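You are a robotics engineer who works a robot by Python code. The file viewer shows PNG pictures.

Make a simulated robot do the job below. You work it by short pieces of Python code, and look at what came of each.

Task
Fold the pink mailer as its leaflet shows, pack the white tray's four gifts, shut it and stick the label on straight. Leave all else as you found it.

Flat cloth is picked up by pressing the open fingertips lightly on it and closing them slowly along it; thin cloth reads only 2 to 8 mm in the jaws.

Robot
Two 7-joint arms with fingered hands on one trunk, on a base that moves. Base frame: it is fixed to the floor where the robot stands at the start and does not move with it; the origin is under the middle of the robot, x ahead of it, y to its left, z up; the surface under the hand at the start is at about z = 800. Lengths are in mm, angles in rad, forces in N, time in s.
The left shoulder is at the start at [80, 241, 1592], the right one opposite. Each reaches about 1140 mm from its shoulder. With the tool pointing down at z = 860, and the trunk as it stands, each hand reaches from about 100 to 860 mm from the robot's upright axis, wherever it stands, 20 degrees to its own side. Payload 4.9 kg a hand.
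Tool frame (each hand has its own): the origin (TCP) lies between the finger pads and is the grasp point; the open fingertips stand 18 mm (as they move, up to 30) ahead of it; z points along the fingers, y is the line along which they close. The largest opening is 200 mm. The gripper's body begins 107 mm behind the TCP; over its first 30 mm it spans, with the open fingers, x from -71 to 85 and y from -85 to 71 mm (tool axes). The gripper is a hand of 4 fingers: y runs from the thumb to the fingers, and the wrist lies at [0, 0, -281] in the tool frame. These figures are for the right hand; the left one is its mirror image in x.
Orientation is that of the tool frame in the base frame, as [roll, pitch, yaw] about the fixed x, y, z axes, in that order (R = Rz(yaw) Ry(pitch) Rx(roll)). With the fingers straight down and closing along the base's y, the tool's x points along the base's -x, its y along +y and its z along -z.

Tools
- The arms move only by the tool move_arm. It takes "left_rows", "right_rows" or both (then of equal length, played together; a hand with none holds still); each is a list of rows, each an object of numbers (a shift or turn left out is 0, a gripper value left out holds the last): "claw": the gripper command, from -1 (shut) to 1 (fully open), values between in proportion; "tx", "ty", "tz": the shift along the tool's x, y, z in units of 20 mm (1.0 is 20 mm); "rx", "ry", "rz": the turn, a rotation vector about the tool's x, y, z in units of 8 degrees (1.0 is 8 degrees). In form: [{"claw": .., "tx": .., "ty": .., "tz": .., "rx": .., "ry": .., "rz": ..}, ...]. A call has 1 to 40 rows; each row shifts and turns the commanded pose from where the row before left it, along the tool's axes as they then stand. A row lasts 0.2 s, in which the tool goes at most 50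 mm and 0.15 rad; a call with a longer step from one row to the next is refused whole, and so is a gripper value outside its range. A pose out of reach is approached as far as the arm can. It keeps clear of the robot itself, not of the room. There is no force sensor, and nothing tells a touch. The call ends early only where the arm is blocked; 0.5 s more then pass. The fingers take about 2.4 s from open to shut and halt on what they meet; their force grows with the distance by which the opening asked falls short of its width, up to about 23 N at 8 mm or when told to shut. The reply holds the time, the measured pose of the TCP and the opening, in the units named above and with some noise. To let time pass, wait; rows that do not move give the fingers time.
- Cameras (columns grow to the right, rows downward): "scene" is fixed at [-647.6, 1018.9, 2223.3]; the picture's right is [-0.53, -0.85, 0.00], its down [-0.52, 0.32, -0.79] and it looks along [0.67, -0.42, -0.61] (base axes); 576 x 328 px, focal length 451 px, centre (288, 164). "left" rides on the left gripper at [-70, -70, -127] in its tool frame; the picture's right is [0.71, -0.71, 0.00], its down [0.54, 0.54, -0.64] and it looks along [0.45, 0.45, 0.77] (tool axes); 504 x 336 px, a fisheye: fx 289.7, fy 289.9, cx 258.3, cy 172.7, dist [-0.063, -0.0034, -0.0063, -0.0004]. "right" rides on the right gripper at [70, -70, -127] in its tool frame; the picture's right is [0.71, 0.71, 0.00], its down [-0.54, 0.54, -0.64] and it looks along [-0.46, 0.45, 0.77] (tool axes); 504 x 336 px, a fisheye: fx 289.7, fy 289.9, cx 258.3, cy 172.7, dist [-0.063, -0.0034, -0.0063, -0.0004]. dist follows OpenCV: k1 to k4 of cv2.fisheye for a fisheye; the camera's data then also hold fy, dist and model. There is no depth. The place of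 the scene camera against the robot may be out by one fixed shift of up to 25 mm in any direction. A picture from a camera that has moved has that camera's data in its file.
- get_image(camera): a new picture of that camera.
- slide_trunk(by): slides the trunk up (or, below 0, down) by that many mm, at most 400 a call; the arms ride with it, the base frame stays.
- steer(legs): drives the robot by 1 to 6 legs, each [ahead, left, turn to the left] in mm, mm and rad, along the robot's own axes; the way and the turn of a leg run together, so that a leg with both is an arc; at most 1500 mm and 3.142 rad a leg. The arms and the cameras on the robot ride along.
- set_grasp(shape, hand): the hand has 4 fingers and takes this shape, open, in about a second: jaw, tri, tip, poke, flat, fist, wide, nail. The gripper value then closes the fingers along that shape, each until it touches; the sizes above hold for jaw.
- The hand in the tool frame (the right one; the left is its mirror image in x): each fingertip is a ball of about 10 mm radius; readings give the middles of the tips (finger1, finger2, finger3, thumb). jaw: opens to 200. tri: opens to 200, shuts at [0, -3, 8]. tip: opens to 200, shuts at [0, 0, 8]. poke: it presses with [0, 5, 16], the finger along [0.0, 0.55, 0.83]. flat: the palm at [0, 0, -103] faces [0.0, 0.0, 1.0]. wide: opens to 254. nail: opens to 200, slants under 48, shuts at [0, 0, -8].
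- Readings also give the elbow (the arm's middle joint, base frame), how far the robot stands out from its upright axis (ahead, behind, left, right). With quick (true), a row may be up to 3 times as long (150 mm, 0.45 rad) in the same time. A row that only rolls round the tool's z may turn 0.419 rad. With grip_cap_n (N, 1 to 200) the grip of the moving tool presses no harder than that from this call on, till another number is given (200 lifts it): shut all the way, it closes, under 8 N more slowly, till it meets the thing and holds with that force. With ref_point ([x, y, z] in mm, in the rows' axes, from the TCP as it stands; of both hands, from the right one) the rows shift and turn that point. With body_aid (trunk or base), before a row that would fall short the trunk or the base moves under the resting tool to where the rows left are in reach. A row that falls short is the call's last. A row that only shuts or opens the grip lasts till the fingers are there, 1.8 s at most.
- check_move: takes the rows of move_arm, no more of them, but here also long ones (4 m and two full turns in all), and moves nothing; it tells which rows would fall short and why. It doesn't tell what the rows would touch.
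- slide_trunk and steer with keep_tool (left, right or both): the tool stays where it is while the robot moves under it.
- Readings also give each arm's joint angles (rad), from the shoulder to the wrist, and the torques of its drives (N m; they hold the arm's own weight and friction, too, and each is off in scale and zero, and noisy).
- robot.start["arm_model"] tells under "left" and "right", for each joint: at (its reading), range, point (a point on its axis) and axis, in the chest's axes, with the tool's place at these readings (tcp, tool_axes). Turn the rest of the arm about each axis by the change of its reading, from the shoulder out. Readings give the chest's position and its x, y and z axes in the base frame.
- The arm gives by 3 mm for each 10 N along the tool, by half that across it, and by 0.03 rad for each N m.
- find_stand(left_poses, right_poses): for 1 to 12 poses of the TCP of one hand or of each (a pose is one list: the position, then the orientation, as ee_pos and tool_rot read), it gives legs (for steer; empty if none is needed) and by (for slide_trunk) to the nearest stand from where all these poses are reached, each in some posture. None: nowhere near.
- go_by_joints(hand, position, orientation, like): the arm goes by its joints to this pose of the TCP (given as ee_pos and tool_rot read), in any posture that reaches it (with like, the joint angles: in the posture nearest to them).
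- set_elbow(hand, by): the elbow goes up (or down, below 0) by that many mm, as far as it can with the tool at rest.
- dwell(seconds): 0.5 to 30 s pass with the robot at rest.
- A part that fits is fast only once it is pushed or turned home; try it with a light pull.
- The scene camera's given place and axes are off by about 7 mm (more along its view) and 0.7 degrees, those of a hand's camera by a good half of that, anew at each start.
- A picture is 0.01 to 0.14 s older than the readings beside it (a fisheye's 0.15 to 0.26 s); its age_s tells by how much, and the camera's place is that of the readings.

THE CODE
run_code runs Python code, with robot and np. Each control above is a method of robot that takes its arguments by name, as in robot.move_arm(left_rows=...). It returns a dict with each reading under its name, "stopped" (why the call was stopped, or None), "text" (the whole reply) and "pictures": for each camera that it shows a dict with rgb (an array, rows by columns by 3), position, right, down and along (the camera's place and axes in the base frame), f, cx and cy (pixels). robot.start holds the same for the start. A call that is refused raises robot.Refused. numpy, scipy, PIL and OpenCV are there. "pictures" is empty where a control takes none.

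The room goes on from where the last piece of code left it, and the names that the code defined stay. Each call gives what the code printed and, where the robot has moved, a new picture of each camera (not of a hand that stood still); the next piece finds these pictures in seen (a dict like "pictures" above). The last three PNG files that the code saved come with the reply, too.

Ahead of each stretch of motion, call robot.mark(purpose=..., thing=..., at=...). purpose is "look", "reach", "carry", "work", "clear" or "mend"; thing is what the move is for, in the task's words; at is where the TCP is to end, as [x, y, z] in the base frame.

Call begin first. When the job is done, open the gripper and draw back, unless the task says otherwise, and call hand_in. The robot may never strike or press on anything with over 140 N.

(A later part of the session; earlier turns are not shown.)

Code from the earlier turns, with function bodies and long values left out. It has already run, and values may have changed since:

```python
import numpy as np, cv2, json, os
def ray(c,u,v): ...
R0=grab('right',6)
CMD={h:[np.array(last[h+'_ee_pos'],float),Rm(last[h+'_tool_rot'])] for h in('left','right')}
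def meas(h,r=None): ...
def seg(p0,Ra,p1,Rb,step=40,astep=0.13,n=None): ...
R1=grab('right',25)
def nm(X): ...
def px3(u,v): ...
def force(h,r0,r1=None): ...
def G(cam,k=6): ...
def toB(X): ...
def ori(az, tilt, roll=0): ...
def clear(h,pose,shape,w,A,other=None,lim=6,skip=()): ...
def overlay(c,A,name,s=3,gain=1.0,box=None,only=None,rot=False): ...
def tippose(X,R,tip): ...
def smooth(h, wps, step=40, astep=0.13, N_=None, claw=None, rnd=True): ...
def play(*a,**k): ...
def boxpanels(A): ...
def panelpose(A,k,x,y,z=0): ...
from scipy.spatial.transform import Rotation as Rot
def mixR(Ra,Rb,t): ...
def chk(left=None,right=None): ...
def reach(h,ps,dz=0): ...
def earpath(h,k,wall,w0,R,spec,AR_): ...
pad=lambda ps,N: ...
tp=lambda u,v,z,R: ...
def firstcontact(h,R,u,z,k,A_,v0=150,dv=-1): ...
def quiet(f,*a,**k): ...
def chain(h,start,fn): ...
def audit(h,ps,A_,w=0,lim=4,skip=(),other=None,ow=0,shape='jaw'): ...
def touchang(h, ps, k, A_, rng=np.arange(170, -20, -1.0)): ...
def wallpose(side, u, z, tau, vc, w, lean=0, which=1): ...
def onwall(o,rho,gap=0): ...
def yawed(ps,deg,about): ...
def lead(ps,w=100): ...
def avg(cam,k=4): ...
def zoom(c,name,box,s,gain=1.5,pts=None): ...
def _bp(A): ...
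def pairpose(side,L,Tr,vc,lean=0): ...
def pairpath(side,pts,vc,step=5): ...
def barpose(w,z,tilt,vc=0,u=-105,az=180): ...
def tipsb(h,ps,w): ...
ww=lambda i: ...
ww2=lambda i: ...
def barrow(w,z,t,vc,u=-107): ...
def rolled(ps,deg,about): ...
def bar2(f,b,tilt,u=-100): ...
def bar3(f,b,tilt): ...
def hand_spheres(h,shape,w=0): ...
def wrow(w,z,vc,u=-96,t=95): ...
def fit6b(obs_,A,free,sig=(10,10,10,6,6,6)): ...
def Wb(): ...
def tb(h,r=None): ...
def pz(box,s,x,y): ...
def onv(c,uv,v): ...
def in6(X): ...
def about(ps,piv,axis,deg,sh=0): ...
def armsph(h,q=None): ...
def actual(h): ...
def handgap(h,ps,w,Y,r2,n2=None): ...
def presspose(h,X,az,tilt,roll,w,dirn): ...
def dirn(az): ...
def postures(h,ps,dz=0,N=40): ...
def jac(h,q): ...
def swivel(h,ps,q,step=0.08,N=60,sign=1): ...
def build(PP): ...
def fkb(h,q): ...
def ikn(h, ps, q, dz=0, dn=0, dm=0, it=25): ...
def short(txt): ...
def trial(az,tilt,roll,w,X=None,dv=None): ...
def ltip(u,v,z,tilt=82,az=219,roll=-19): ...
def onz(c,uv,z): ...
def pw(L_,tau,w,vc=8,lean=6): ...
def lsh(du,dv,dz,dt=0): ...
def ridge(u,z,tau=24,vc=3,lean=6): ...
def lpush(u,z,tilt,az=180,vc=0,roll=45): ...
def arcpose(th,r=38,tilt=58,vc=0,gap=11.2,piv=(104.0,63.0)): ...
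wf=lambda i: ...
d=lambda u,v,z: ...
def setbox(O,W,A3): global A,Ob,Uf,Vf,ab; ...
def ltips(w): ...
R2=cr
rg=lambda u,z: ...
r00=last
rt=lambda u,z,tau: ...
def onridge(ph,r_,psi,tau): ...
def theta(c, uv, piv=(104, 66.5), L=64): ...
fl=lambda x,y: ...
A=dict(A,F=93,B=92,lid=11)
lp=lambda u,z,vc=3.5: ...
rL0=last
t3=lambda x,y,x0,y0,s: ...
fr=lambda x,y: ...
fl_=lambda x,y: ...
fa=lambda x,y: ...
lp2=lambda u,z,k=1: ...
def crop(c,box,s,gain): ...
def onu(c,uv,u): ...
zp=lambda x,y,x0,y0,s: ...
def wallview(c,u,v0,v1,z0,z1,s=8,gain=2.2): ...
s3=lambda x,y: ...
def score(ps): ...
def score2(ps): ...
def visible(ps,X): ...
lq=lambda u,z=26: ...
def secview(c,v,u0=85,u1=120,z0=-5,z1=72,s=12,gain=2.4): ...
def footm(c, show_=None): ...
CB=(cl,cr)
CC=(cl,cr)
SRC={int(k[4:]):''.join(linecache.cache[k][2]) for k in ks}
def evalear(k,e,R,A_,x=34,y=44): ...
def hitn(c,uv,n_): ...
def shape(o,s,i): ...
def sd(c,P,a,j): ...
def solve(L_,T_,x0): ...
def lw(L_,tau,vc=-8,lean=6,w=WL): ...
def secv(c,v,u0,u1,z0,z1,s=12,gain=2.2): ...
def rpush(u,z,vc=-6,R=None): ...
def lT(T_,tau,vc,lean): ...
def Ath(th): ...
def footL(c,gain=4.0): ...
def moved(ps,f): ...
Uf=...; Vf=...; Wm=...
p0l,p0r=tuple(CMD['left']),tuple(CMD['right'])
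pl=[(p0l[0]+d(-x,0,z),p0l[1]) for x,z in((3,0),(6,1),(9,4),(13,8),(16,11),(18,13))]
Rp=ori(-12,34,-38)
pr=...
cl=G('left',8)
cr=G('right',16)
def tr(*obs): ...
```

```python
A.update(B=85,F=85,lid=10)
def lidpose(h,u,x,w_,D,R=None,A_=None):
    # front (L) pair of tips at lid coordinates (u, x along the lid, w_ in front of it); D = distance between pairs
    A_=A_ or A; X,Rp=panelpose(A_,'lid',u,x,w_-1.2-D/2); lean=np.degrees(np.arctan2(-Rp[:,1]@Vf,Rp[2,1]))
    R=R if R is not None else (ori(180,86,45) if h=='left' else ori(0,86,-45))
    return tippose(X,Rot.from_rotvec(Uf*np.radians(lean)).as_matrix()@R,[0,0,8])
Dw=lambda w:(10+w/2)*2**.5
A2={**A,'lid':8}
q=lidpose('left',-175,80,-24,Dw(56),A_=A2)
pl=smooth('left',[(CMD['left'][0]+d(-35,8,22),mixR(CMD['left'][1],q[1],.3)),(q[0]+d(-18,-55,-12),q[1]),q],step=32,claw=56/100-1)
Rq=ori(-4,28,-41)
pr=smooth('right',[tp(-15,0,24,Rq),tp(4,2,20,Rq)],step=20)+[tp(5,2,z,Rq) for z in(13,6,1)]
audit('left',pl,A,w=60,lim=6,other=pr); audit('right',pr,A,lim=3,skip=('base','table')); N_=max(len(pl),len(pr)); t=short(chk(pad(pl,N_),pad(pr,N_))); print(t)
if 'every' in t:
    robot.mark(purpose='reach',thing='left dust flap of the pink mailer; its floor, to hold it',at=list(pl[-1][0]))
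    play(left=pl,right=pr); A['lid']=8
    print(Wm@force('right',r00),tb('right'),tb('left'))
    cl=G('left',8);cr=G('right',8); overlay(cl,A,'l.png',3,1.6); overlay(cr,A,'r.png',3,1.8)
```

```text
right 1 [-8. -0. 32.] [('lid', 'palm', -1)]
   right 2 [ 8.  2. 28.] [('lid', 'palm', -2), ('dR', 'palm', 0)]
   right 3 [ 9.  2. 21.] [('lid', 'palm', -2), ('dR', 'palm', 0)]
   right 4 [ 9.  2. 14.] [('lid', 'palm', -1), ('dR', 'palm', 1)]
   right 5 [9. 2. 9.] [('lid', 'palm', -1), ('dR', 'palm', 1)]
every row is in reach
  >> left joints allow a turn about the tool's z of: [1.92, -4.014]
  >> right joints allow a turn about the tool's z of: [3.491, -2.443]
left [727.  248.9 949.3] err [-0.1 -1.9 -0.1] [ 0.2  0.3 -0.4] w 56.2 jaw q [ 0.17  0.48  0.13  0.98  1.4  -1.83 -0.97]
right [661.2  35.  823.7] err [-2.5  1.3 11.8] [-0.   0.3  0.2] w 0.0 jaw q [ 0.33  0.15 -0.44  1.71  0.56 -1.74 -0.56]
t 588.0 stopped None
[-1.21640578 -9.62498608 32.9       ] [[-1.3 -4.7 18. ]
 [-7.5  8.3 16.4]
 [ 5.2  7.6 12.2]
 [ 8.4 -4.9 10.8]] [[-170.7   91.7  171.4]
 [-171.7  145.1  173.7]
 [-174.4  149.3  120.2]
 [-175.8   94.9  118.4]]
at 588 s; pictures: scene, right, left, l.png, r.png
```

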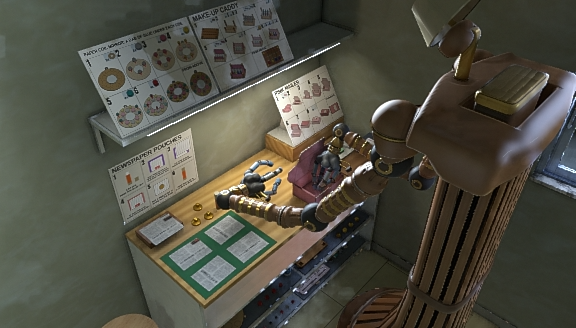

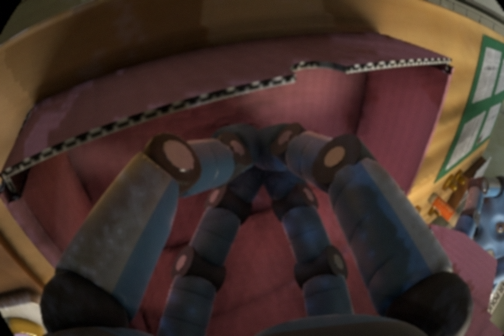

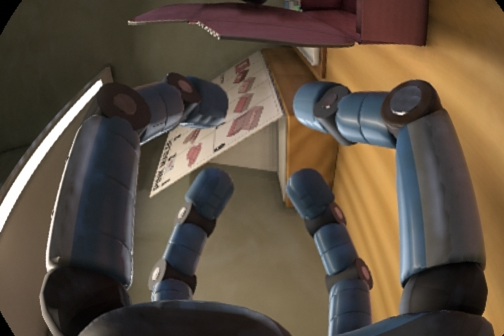

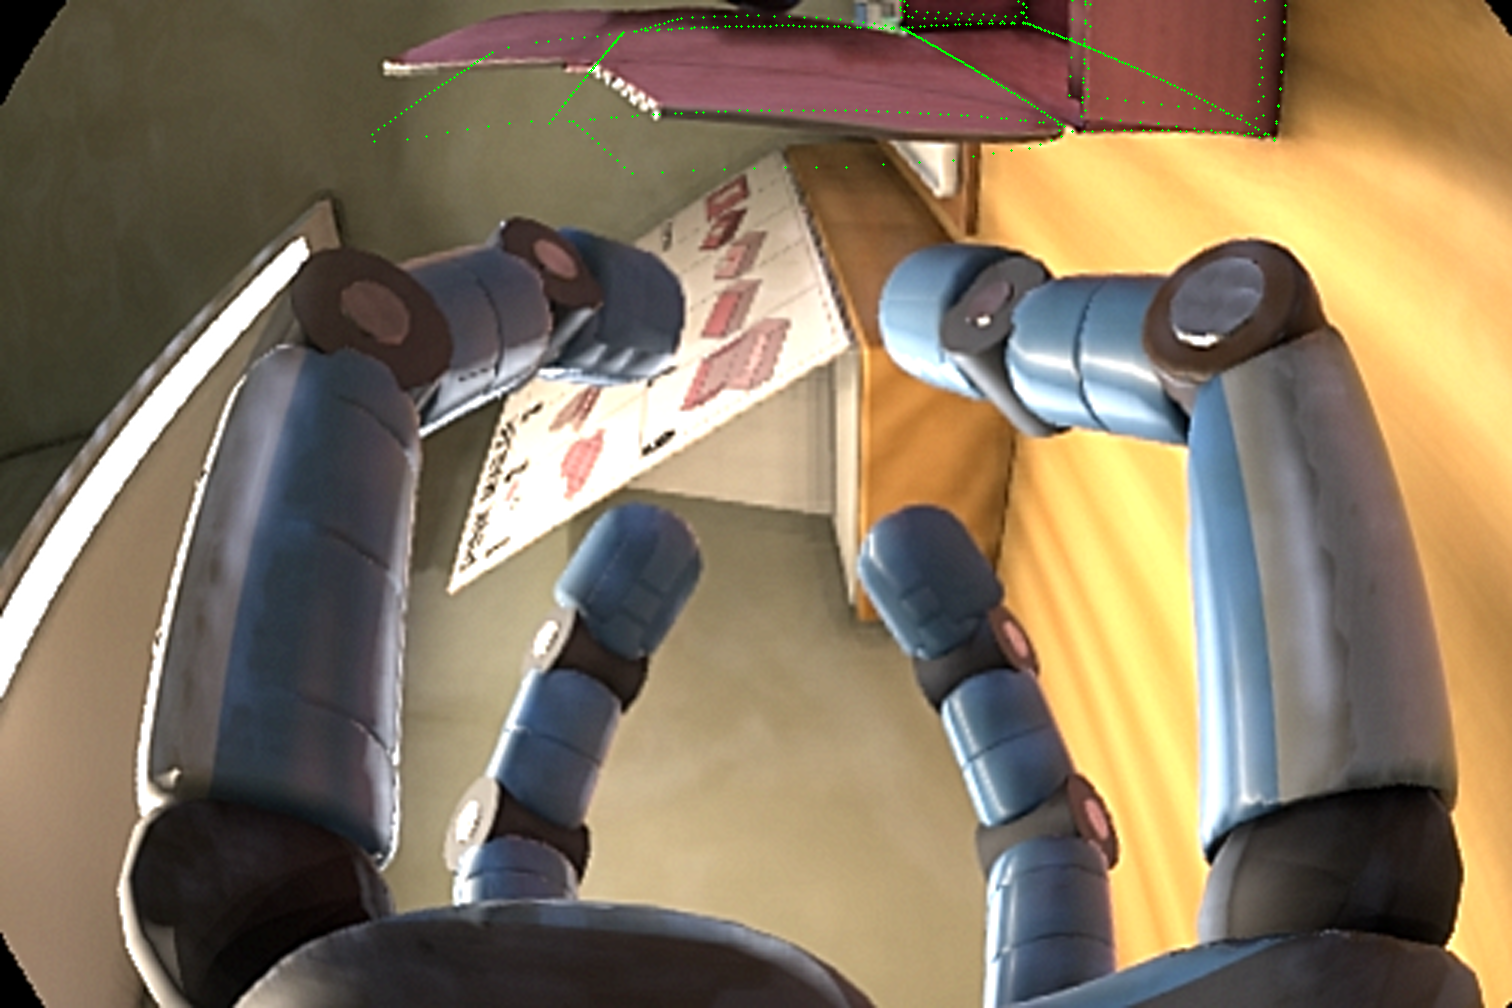

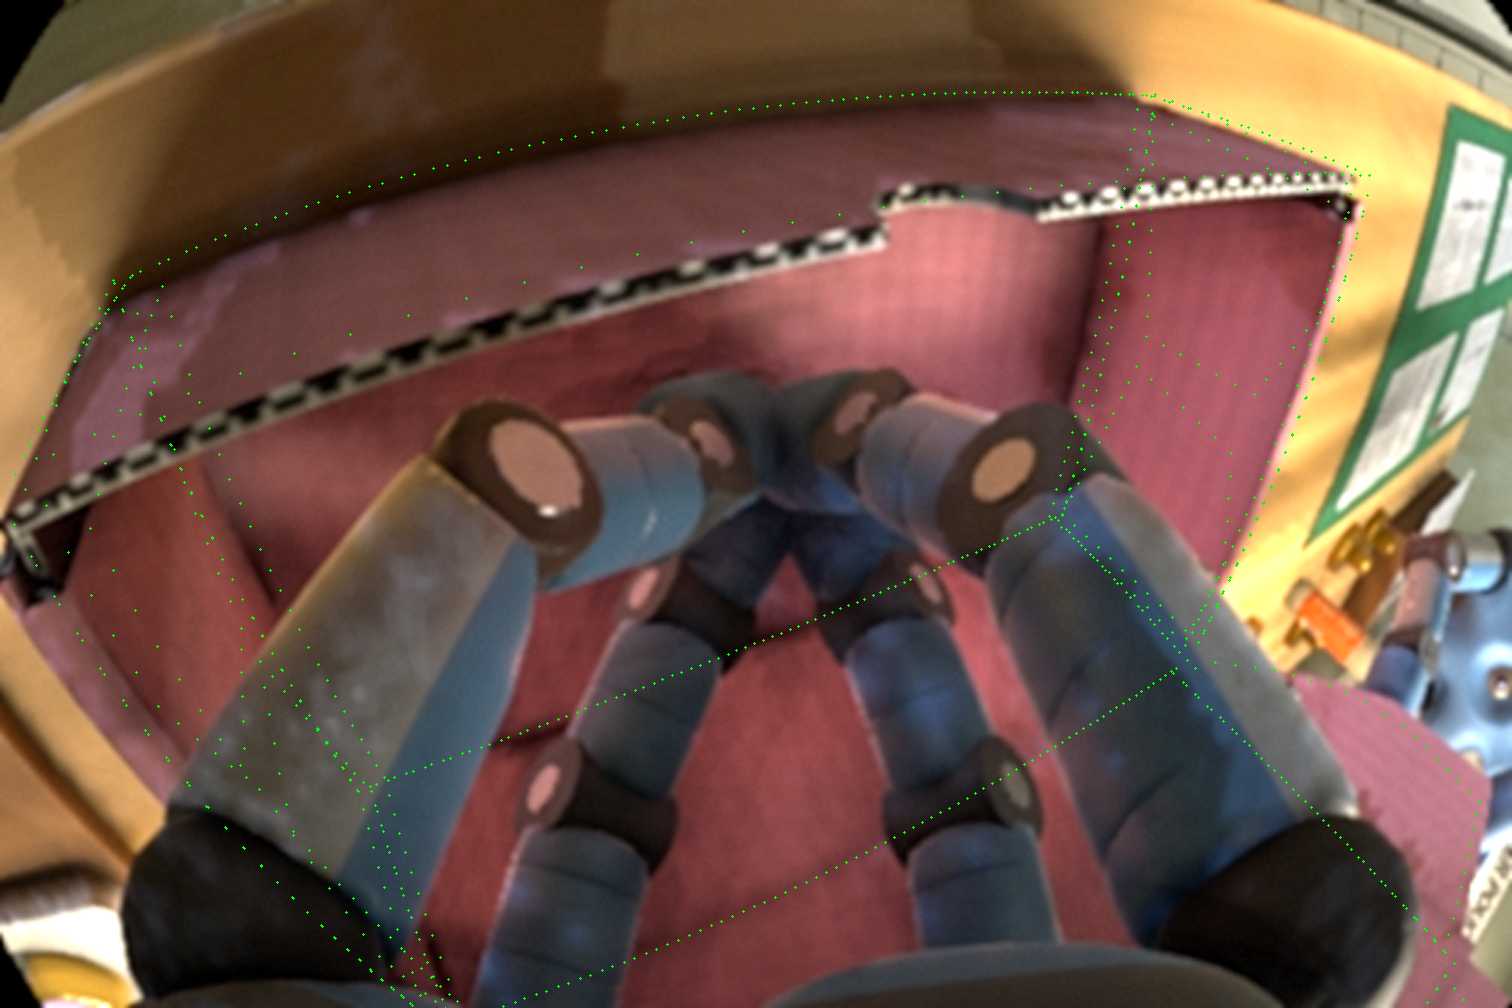

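```python
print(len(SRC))
import re
def showdef(name):
    for i in range(len(SRC)-1,-1,-1):
        s=SRC[i]
        mm=re.search(r'^def '+name+r'\(.*?(?=^\S)',s+'\nX',re.S|re.M)
        if mm:
            print('#',i); print(mm.group(0)); return
    print('no',name)
for nme in ['G','zoom','crop','overlay','fit6b','setbox','play','smooth','chain','seg','pad','chk','short','ori','tp','lidpose','panelpose','Dw','force','clear','audit','actual','about','d','bundle','meas','resync','upd','tb']:
    showdef(nme)
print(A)
```

```text
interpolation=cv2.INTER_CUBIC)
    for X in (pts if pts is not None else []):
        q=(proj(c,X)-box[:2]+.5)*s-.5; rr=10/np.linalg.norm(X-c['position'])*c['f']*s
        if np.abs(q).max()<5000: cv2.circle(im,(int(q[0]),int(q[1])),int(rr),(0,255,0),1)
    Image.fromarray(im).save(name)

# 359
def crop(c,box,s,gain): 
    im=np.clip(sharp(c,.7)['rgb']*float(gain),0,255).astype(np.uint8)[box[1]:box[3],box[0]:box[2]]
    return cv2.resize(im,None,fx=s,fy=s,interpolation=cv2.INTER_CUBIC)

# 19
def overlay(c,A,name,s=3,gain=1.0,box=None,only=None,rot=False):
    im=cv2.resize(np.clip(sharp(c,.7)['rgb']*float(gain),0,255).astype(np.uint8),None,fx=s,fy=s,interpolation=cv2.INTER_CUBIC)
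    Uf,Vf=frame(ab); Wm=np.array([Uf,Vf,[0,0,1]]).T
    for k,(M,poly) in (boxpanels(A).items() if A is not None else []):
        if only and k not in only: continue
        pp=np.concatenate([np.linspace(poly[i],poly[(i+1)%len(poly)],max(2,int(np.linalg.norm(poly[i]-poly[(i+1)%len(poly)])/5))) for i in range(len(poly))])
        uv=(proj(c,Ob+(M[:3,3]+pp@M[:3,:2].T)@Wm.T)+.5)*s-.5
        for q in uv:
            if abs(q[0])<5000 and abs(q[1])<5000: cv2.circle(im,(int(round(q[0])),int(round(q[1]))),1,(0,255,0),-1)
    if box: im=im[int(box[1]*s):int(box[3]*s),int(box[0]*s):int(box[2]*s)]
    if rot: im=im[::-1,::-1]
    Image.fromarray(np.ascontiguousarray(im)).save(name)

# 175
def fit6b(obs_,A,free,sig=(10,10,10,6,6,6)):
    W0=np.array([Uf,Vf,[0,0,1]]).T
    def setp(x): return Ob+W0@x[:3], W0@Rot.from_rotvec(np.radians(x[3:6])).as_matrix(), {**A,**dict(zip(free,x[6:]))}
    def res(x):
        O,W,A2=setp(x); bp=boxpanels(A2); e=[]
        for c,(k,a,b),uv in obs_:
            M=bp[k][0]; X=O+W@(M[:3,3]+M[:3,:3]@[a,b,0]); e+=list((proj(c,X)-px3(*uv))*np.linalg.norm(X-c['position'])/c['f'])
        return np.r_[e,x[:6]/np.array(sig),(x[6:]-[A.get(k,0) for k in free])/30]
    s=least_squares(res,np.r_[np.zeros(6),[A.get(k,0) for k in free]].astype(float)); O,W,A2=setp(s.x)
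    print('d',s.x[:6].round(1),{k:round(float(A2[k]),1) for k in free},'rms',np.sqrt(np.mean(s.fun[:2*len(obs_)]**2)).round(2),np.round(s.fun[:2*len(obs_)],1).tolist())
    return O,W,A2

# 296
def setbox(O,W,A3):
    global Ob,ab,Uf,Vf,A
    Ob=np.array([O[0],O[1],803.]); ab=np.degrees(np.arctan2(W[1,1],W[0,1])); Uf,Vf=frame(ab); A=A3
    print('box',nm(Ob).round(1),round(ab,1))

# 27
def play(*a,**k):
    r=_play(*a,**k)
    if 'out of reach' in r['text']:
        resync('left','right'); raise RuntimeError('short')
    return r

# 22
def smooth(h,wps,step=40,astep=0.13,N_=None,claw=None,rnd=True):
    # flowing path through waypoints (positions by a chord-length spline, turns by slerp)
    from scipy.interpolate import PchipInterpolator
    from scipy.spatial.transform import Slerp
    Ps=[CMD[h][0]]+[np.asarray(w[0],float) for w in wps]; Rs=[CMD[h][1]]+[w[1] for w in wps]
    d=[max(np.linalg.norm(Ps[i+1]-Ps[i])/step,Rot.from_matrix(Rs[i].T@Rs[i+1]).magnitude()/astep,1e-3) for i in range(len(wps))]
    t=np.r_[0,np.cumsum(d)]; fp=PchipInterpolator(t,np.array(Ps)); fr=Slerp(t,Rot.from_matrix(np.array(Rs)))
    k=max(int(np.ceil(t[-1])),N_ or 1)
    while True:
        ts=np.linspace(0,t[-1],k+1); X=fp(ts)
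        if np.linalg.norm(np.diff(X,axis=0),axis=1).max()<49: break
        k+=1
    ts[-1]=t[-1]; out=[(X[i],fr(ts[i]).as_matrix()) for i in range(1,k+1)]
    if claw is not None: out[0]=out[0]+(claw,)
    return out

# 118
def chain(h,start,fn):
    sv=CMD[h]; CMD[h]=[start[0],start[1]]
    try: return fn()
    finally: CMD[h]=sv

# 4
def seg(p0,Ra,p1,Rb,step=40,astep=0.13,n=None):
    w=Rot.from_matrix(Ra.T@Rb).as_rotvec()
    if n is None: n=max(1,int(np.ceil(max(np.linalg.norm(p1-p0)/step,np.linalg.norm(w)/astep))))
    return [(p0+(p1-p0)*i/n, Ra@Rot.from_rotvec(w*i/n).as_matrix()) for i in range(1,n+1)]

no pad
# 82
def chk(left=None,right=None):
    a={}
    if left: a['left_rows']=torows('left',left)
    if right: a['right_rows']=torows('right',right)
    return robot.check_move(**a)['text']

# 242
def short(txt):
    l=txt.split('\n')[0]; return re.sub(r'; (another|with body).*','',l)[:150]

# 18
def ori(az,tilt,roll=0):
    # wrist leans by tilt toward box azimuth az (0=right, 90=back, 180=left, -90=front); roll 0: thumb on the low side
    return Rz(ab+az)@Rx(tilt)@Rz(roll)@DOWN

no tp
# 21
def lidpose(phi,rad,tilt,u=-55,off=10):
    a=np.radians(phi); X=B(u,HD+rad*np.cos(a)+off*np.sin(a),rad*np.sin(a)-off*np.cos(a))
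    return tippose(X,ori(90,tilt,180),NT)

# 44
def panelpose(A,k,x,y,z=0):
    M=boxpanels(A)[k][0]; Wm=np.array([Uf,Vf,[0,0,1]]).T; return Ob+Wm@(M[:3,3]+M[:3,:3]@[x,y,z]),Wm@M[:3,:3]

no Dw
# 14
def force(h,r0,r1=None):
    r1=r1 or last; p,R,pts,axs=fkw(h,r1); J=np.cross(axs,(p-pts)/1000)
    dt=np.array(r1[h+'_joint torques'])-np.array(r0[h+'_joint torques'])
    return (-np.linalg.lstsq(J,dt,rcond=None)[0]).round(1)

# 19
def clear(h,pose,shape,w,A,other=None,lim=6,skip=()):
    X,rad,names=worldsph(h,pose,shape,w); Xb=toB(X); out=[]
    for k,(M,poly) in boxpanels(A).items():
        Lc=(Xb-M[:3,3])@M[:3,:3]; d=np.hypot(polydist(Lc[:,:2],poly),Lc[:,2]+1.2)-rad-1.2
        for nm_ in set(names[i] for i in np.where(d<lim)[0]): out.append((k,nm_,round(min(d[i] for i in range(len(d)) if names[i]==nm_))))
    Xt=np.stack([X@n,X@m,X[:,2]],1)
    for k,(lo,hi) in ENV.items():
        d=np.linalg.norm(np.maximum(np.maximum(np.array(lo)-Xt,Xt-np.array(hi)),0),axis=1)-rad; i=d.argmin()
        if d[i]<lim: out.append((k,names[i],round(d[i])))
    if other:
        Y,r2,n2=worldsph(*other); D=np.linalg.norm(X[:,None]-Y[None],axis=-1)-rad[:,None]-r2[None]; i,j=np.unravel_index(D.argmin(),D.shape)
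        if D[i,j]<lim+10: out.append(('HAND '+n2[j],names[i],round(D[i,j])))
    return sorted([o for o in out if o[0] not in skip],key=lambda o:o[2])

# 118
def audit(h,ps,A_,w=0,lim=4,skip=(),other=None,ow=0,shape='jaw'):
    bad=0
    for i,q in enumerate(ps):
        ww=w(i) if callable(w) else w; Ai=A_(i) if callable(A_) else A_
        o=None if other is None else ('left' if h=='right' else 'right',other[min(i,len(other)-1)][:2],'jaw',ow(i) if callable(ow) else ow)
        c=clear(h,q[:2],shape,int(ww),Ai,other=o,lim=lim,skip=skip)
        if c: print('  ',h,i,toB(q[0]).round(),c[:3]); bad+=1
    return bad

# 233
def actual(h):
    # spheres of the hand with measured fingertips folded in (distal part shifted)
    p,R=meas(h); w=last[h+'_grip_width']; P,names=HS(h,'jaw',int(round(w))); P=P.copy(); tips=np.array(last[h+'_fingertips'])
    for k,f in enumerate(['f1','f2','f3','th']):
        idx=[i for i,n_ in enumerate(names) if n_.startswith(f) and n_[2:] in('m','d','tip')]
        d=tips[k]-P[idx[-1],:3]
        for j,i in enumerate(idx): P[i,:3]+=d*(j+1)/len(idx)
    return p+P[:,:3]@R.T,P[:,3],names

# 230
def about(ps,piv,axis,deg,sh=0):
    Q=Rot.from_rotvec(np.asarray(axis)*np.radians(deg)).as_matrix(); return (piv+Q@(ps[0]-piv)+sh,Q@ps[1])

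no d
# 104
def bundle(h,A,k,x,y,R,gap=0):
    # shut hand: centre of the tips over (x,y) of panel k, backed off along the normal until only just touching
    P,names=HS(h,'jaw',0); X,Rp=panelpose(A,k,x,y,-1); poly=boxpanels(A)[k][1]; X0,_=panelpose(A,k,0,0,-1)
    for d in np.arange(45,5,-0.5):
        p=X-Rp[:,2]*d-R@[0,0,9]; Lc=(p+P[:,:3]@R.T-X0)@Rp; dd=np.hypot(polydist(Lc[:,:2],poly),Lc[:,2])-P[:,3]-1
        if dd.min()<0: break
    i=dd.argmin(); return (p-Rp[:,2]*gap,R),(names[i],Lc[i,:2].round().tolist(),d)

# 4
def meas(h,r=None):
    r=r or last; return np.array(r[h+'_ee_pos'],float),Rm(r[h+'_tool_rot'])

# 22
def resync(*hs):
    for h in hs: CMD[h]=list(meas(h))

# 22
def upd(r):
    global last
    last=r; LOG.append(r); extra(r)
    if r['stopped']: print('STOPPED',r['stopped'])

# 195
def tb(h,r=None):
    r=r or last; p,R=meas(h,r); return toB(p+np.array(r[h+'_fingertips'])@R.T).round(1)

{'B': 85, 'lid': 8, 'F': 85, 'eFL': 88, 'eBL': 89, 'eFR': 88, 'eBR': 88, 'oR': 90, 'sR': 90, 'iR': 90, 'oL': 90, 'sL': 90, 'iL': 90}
at 588 s; pictures: none, as the robot has not moved
```

```python
cl=robot.get_image(camera='left')['pictures']['left'];cr=robot.get_image(camera='right')['pictures']['right'];cs=robot.get_image(camera='scene')['pictures']['scene']
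showdef('G');showdef('boxpanels')
```

```text
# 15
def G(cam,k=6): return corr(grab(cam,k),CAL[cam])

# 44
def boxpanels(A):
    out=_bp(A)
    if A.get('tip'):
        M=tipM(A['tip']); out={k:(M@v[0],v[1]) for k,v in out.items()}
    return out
at 588 s; pictures: none, as the robot has not moved
```

```python
cl=G('left');cr=G('right');cs=G('scene')
A2={**A,'lid':16}
overlay(cl,A2,'a.png',3,1.6)
overlay(cr,A2,'b.png',3,1.6)
overlay(cs,A2,'c.png',6,1.2,box=(230,90,430,240))
print(toB(meas('left')[0]),toB(meas('right')[0]),force('right',r00),force('left',rL0))
```

```text
[-181.2151654   120.23409476  146.3       ] [ 7.3211034  -0.33507771 20.7       ] [-9.6 -1.4 32.9] [-11.3   4.7 -10.4]
at 588 s; pictures: a.png, b.png, c.png
```

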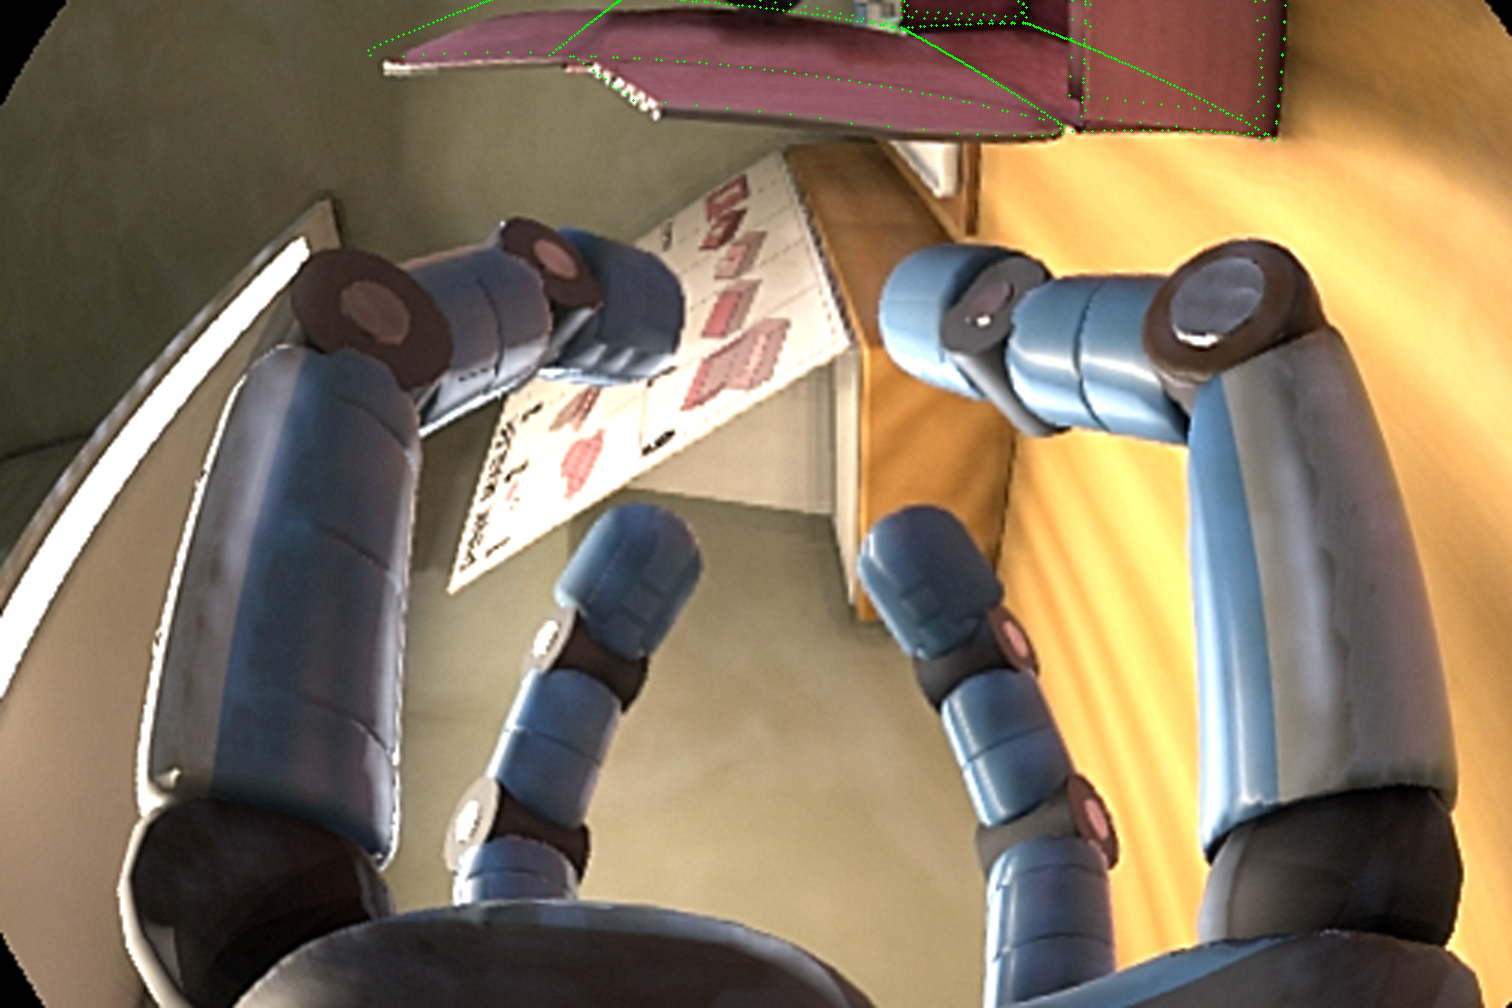

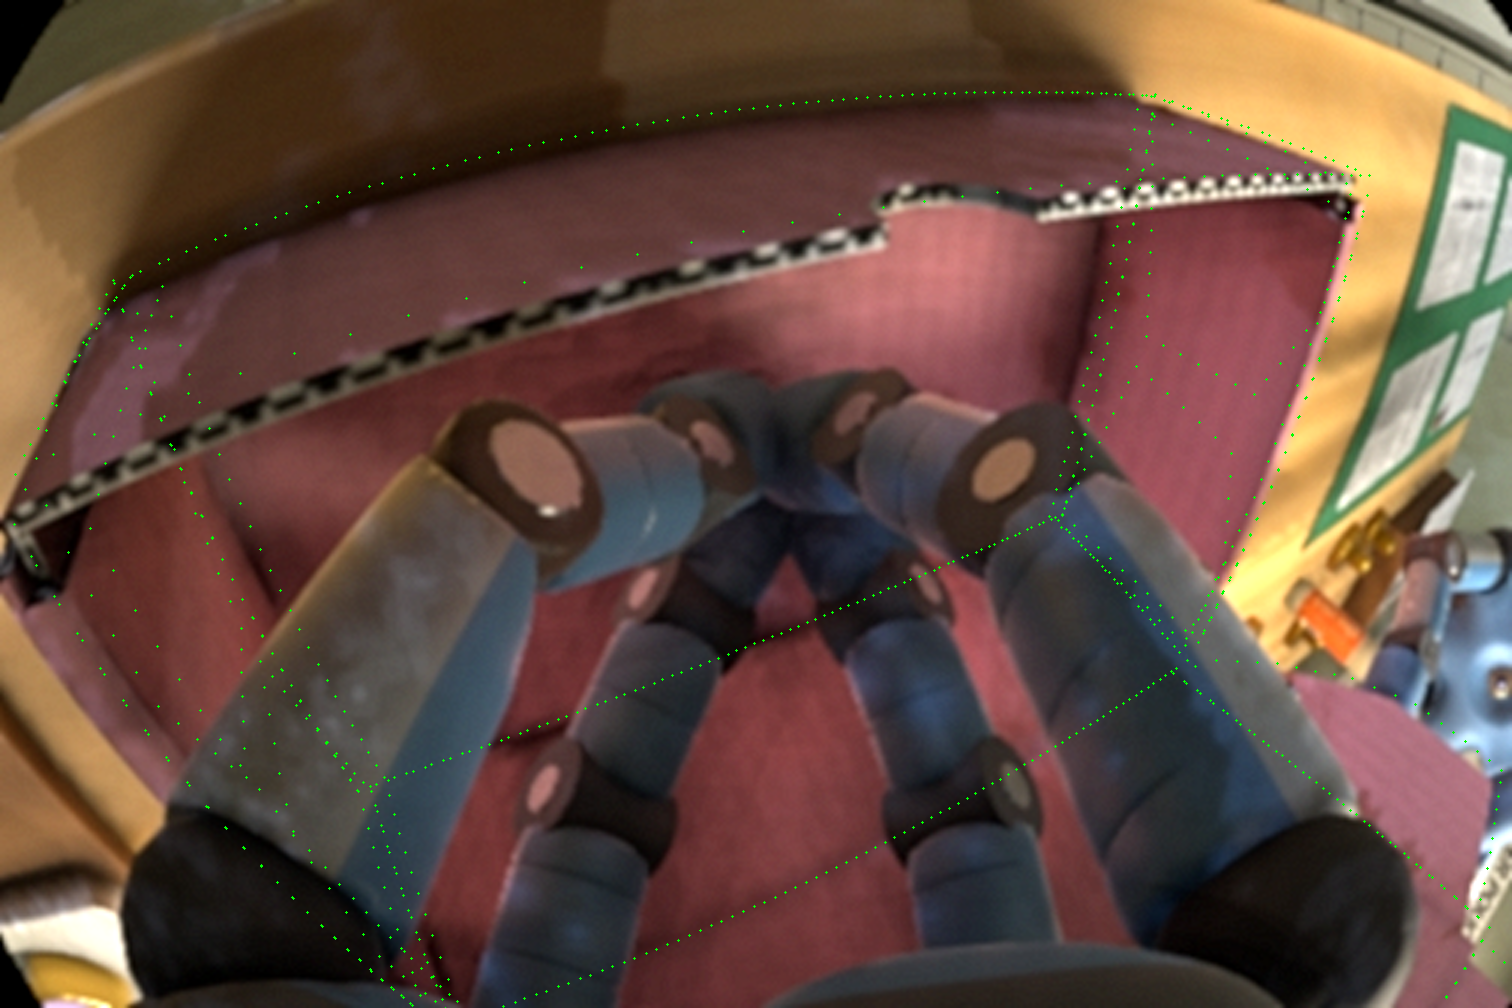

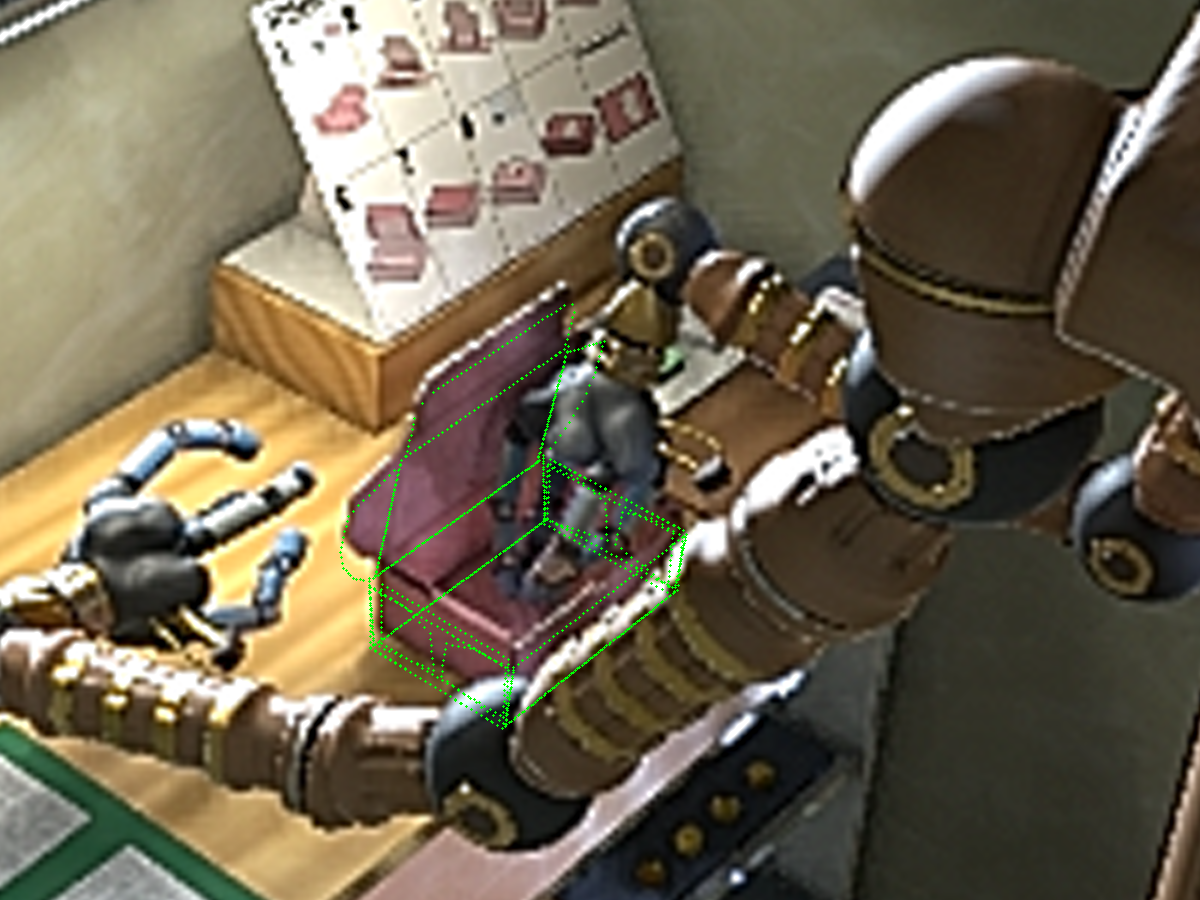

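```python
bp=boxpanels(A)
for k in ['lid','dL','tuck','B']:
    print(k,bp[k][1].round(1).tolist())
zoom(cl,'a.png',(110,0,440,70),5,1.8)
```

```text
lid [[-98.5, 0.0], [98.5, 0.0], [98.5, 130.0], [-98.5, 130.0]]
dL [[1.0, 0.0], [6.0, 15.0], [20.0, 30.0], [42.0, 45.0], [65.0, 53.0], [105.0, 53.0], [124.0, 0.0]]
tuck [[-93.0, 0.0], [93.0, 0.0], [93.0, 40.0], [87.0, 52.0], [76.0, 57.0], [-76.0, 57.0], [-87.0, 52.0], [-93.0, 40.0]]
B [[-106.0, 0.0], [106.0, 0.0], [106.0, 63.5], [-106.0, 63.5]]
at 588 s; pictures: a.png
```

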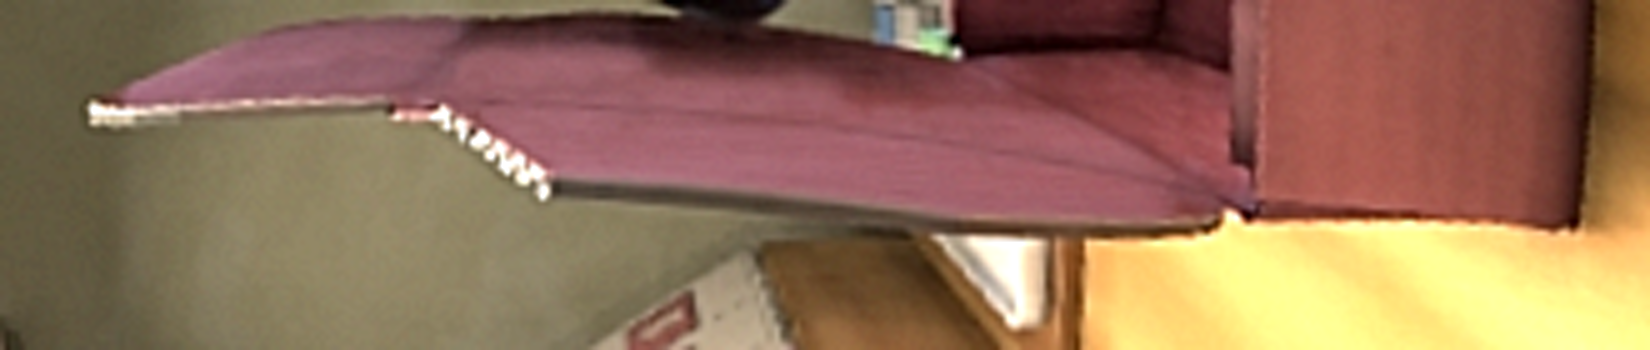

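```python
O,W,A3=fit6b([(cl,('lid',-98.5,130),(564,65)),(cl,('tuck',-84,54),(386,63)),(cl,('dL',105,53),(659,108)),(cl,('B',-106,63.5),(1073,126)),(cl,('lid',98.5,0),(908,32)),(cl,('B',-106,0),(1275,135))],{**A,'lid':14},['lid'],sig=(2,2,1,.2,.2,.5))
A={**A,'lid':round(A3['lid'],1)}
overlay(cl,A,'a.png',3,1.6,box=(100,0,450,70))
print(tb('left'),tb('right'))
for k in ['lid']:
    for x in (0,40,80,130): print(x,toB(panelpose(A,'lid',-98.5,x)[0]).round(1))
```

```text
d [ 3.   0.7 -2.8 -0.1 -0.1  0.2] {'lid': 15.0} rms 0.98 [-0.3, -0.4, -1.7, 0.2, -1.5, -0.0, 1.5, 1.3, 0.2, -0.6, -1.3, -0.3]
[[-170.7   91.7  171.4]
 [-171.7  145.1  173.7]
 [-174.4  149.3  120.2]
 [-175.8   94.9  118.4]] [[-1.3 -4.7 18. ]
 [-7.5  8.3 16.4]
 [ 5.2  7.6 12.2]
 [ 8.4 -4.9 10.8]]
0 [-98.5  73.   63.3]
40 [-98.5  66.1 102.7]
80 [-98.5  59.1 142. ]
130 [-98.5  50.5 191.3]
at 588 s; pictures: a.png
```

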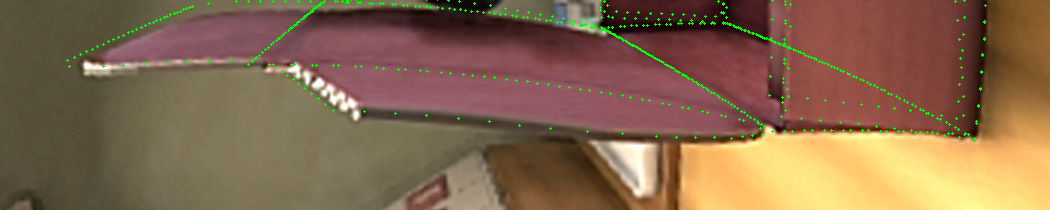

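```python
Dq=Dw(56)
path=[(-140,-20),(-138,2),(-132,18),(-121,30),(-106,36),(-90,36),(-76,31)]
rp_=meas('right')
for lidA in (15,20):
    A_={**A,'lid':lidA}
    print('lid',lidA,'right vs lid',clear('right',rp_,'jaw',0,A_,lim=12,skip=('base','table')))
    for (u,w_) in path:
        ps=lidpose('left',u,80,w_,Dq,A_=A_)
        print(u,w_,toB(ps[0]).round(),clear('left',ps,'jaw',56,A_,other=('right',rp_,'jaw',0),lim=12,skip=('dL',)))
ps=lidpose('left',-66,80,3+Dw(26)/2,Dw(26)); print(clear('left',ps,'jaw',26,A,other=('right',rp_,'jaw',0),lim=12,skip=('dL',)))
```

```text
lid 15 right vs lid [('lid', 'palm', -9), ('dR', 'palm', -5), ('tuck', 'palm', 6), ('lid', 'wrist', 11), ('tuck', 'wrist', 11), ('dR', 'wrist', 12)]
-140 -20 [-148.  106.  151.] []
-138 2 [-146.   85.  147.] []
-132 18 [-140.   69.  144.] []
-121 30 [-129.   57.  142.] []
-106 36 [-114.   51.  141.] [('lid', 'f2tip', 7), ('lid', 'f3tip', 9), ('lid', 'f2d', 11)]
-90 36 [-98.  51. 141.] [('lid', 'f2tip', 7), ('lid', 'f3tip', 7), ('lid', 'f3d', 9), ('lid', 'f2d', 9)]
-76 31 [-84.  56. 142.] [('lid', 'f2tip', 12), ('lid', 'f3tip', 12)]
lid 20 right vs lid [('lid', 'palm', -18), ('dR', 'palm', -12), ('tuck', 'palm', -3), ('tuck', 'wrist', -1), ('lid', 'wrist', 0), ('dR', 'wrist', 1), ('lid', 'f2p', 6)]
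-140 -20 [-148.   99.  154.] []
-138 2 [-146.   77.  148.] []
-132 18 [-140.   62.  144.] []
-121 30 [-129.   50.  141.] []
-106 36 [-114.   45.  139.] [('lid', 'f2tip', 7), ('lid', 'f3tip', 9), ('lid', 'f2d', 11)]
-90 36 [-98.  45. 139.] [('lid', 'f2tip', 7), ('lid', 'f3tip', 7), ('lid', 'f3d', 9), ('lid', 'f2d', 9)]
-76 31 [-84.  49. 140.] [('lid', 'f2tip', 12), ('lid', 'f3tip', 12)]
[('lid', 'f2tip', 2), ('lid', 'f3tip', 2), ('lid', 'f2d', 4), ('lid', 'f3d', 4), ('lid', 'thtip', 8), ('lid', 'f1tip', 8), ('lid', 'thd', 10), ('lid', 'f1d', 10), ('lid', 'f3m', 10), ('lid', 'f2m', 10)]
at 588 s; pictures: none, as the robot has not moved
```

```python
wps=[lidpose('left',u,80,w_,Dq) for (u,w_) in [(-141,-14),(-138,2),(-132,18),(-121,30),(-106,36),(-90,36),(-76,31)]]
ps=smooth('left',wps,step=12)
print(len(ps),short(chk(left=ps)))
robot.mark(purpose='work',thing='left dust flap of the lid',at=wps[-1][0].tolist())
play(left=ps)
print(tb('left'),force('left',rL0),force('right',r00))
cl=G('left',3);cr=G('right',3)
overlay(cl,{**A,'dL':140},'a.png',3,1.6); overlay(cr,{**A,'dL':140},'b.png',2,1.6)
```

```text
12 every row is in reach
  >> left joints allow a turn about the tool's z of: [1.92, -3.84]
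left [690.4 136.  946.6] err [-0.8 -2.1  1.5] [ 0.2  0.2 -0.6] w 56.6 jaw q [ 0.02  0.26  0.11  1.3   1.47 -1.67 -0.98]
right [661.3  34.9 823.7] err [-2.4  1.2 11.8] [0.  0.3 0.3] w 0.0 jaw q [ 0.33  0.15 -0.44  1.71  0.56 -1.74 -0.56]
t 590.9 stopped None
[[-71.7  21.6 165.5]
 [-72.6  76.  173.9]
 [-75.3  86.8 121.3]
 [-76.8  33.  112.8]] [-11.5   7.2  -4.5] [-10.1  -1.5  33.3]
at 591 s; pictures: scene, left, a.png, b.png
```

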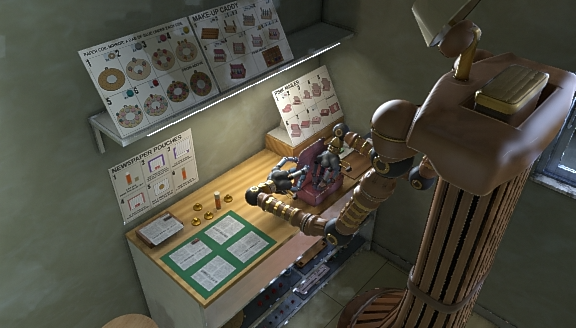

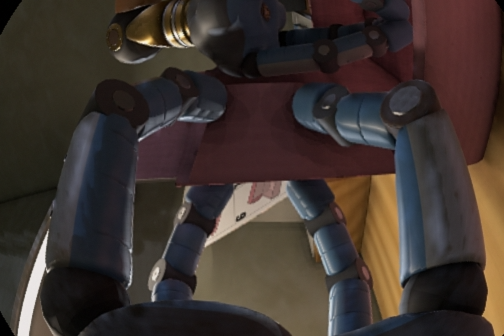

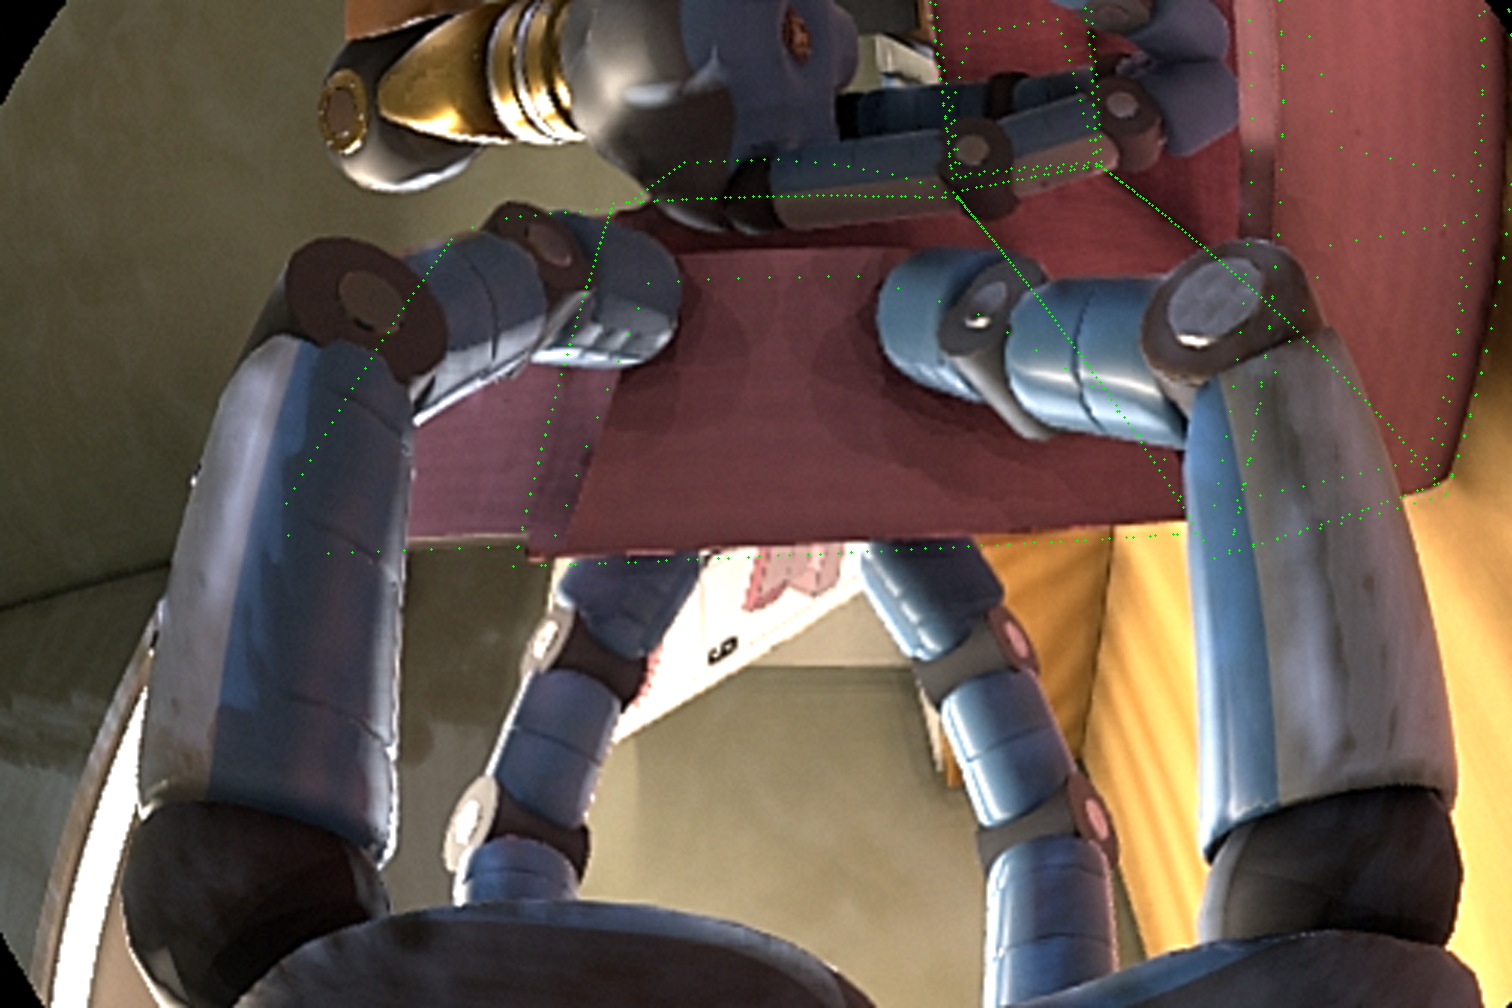

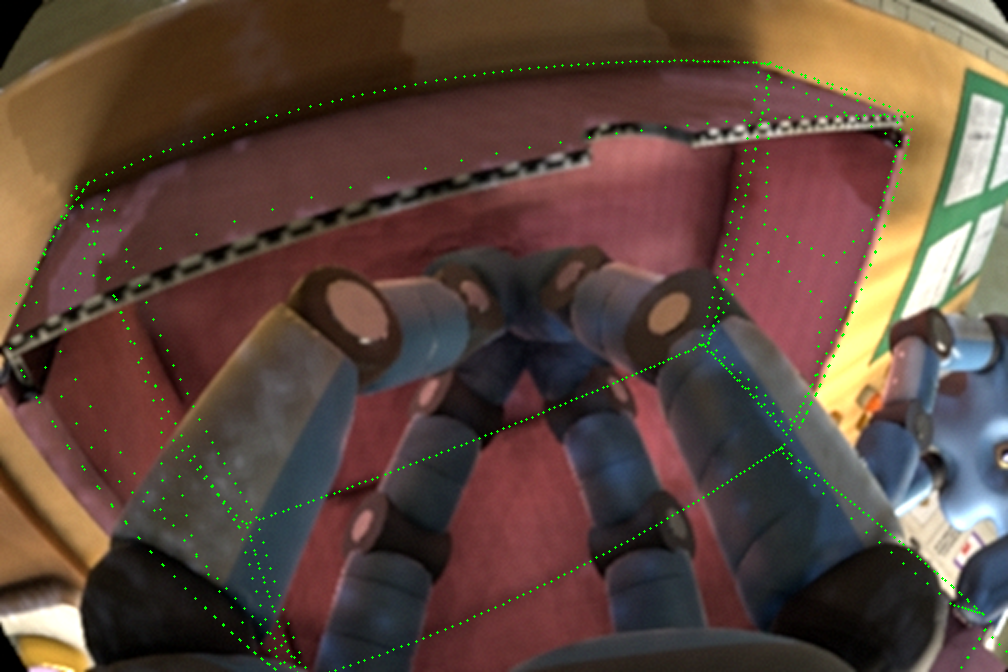

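```python
goal=lidpose('left',-65,80,3+Dw(26)/2,Dw(26))
ps=seg(*CMD['left'],*goal,n=3); ps[0]=ps[0]+(26/100-1,); ps=pad(ps,6)
robot.mark(purpose='work',thing='left dust flap of the lid',at=goal[0].tolist())
play(left=ps)
print(tb('left'),force('left',rL0),force('right',r00))
cl=G('left',3)
overlay(cl,{**A,'dL':165},'a.png',3,1.6)
```

```text
>> left joints allow a turn about the tool's z of: [1.92, -3.84]
left [696.4 125.1 946.4] err [ 1.1 -2.7  1.1] [ 0.2  0.2 -0.5] w 39.0 jaw q [ 0.    0.26  0.1   1.3   1.47 -1.65 -0.98]
right [661.4  34.9 823.7] err [-2.3  1.2 11.8] [0.1 0.3 0.2] w 0.0 jaw q [ 0.33  0.15 -0.44  1.71  0.56 -1.74 -0.56]
t 592.6 stopped None
[[-65.6  39.3 155.2]
 [-65.5  68.2 155. ]
 [-68.2  72.7 134.7]
 [-67.5  44.4 123.8]] [-9.2  6.2 -4.1] [-8.9  0.2 32.3]
at 593 s; pictures: scene, left, a.png
```

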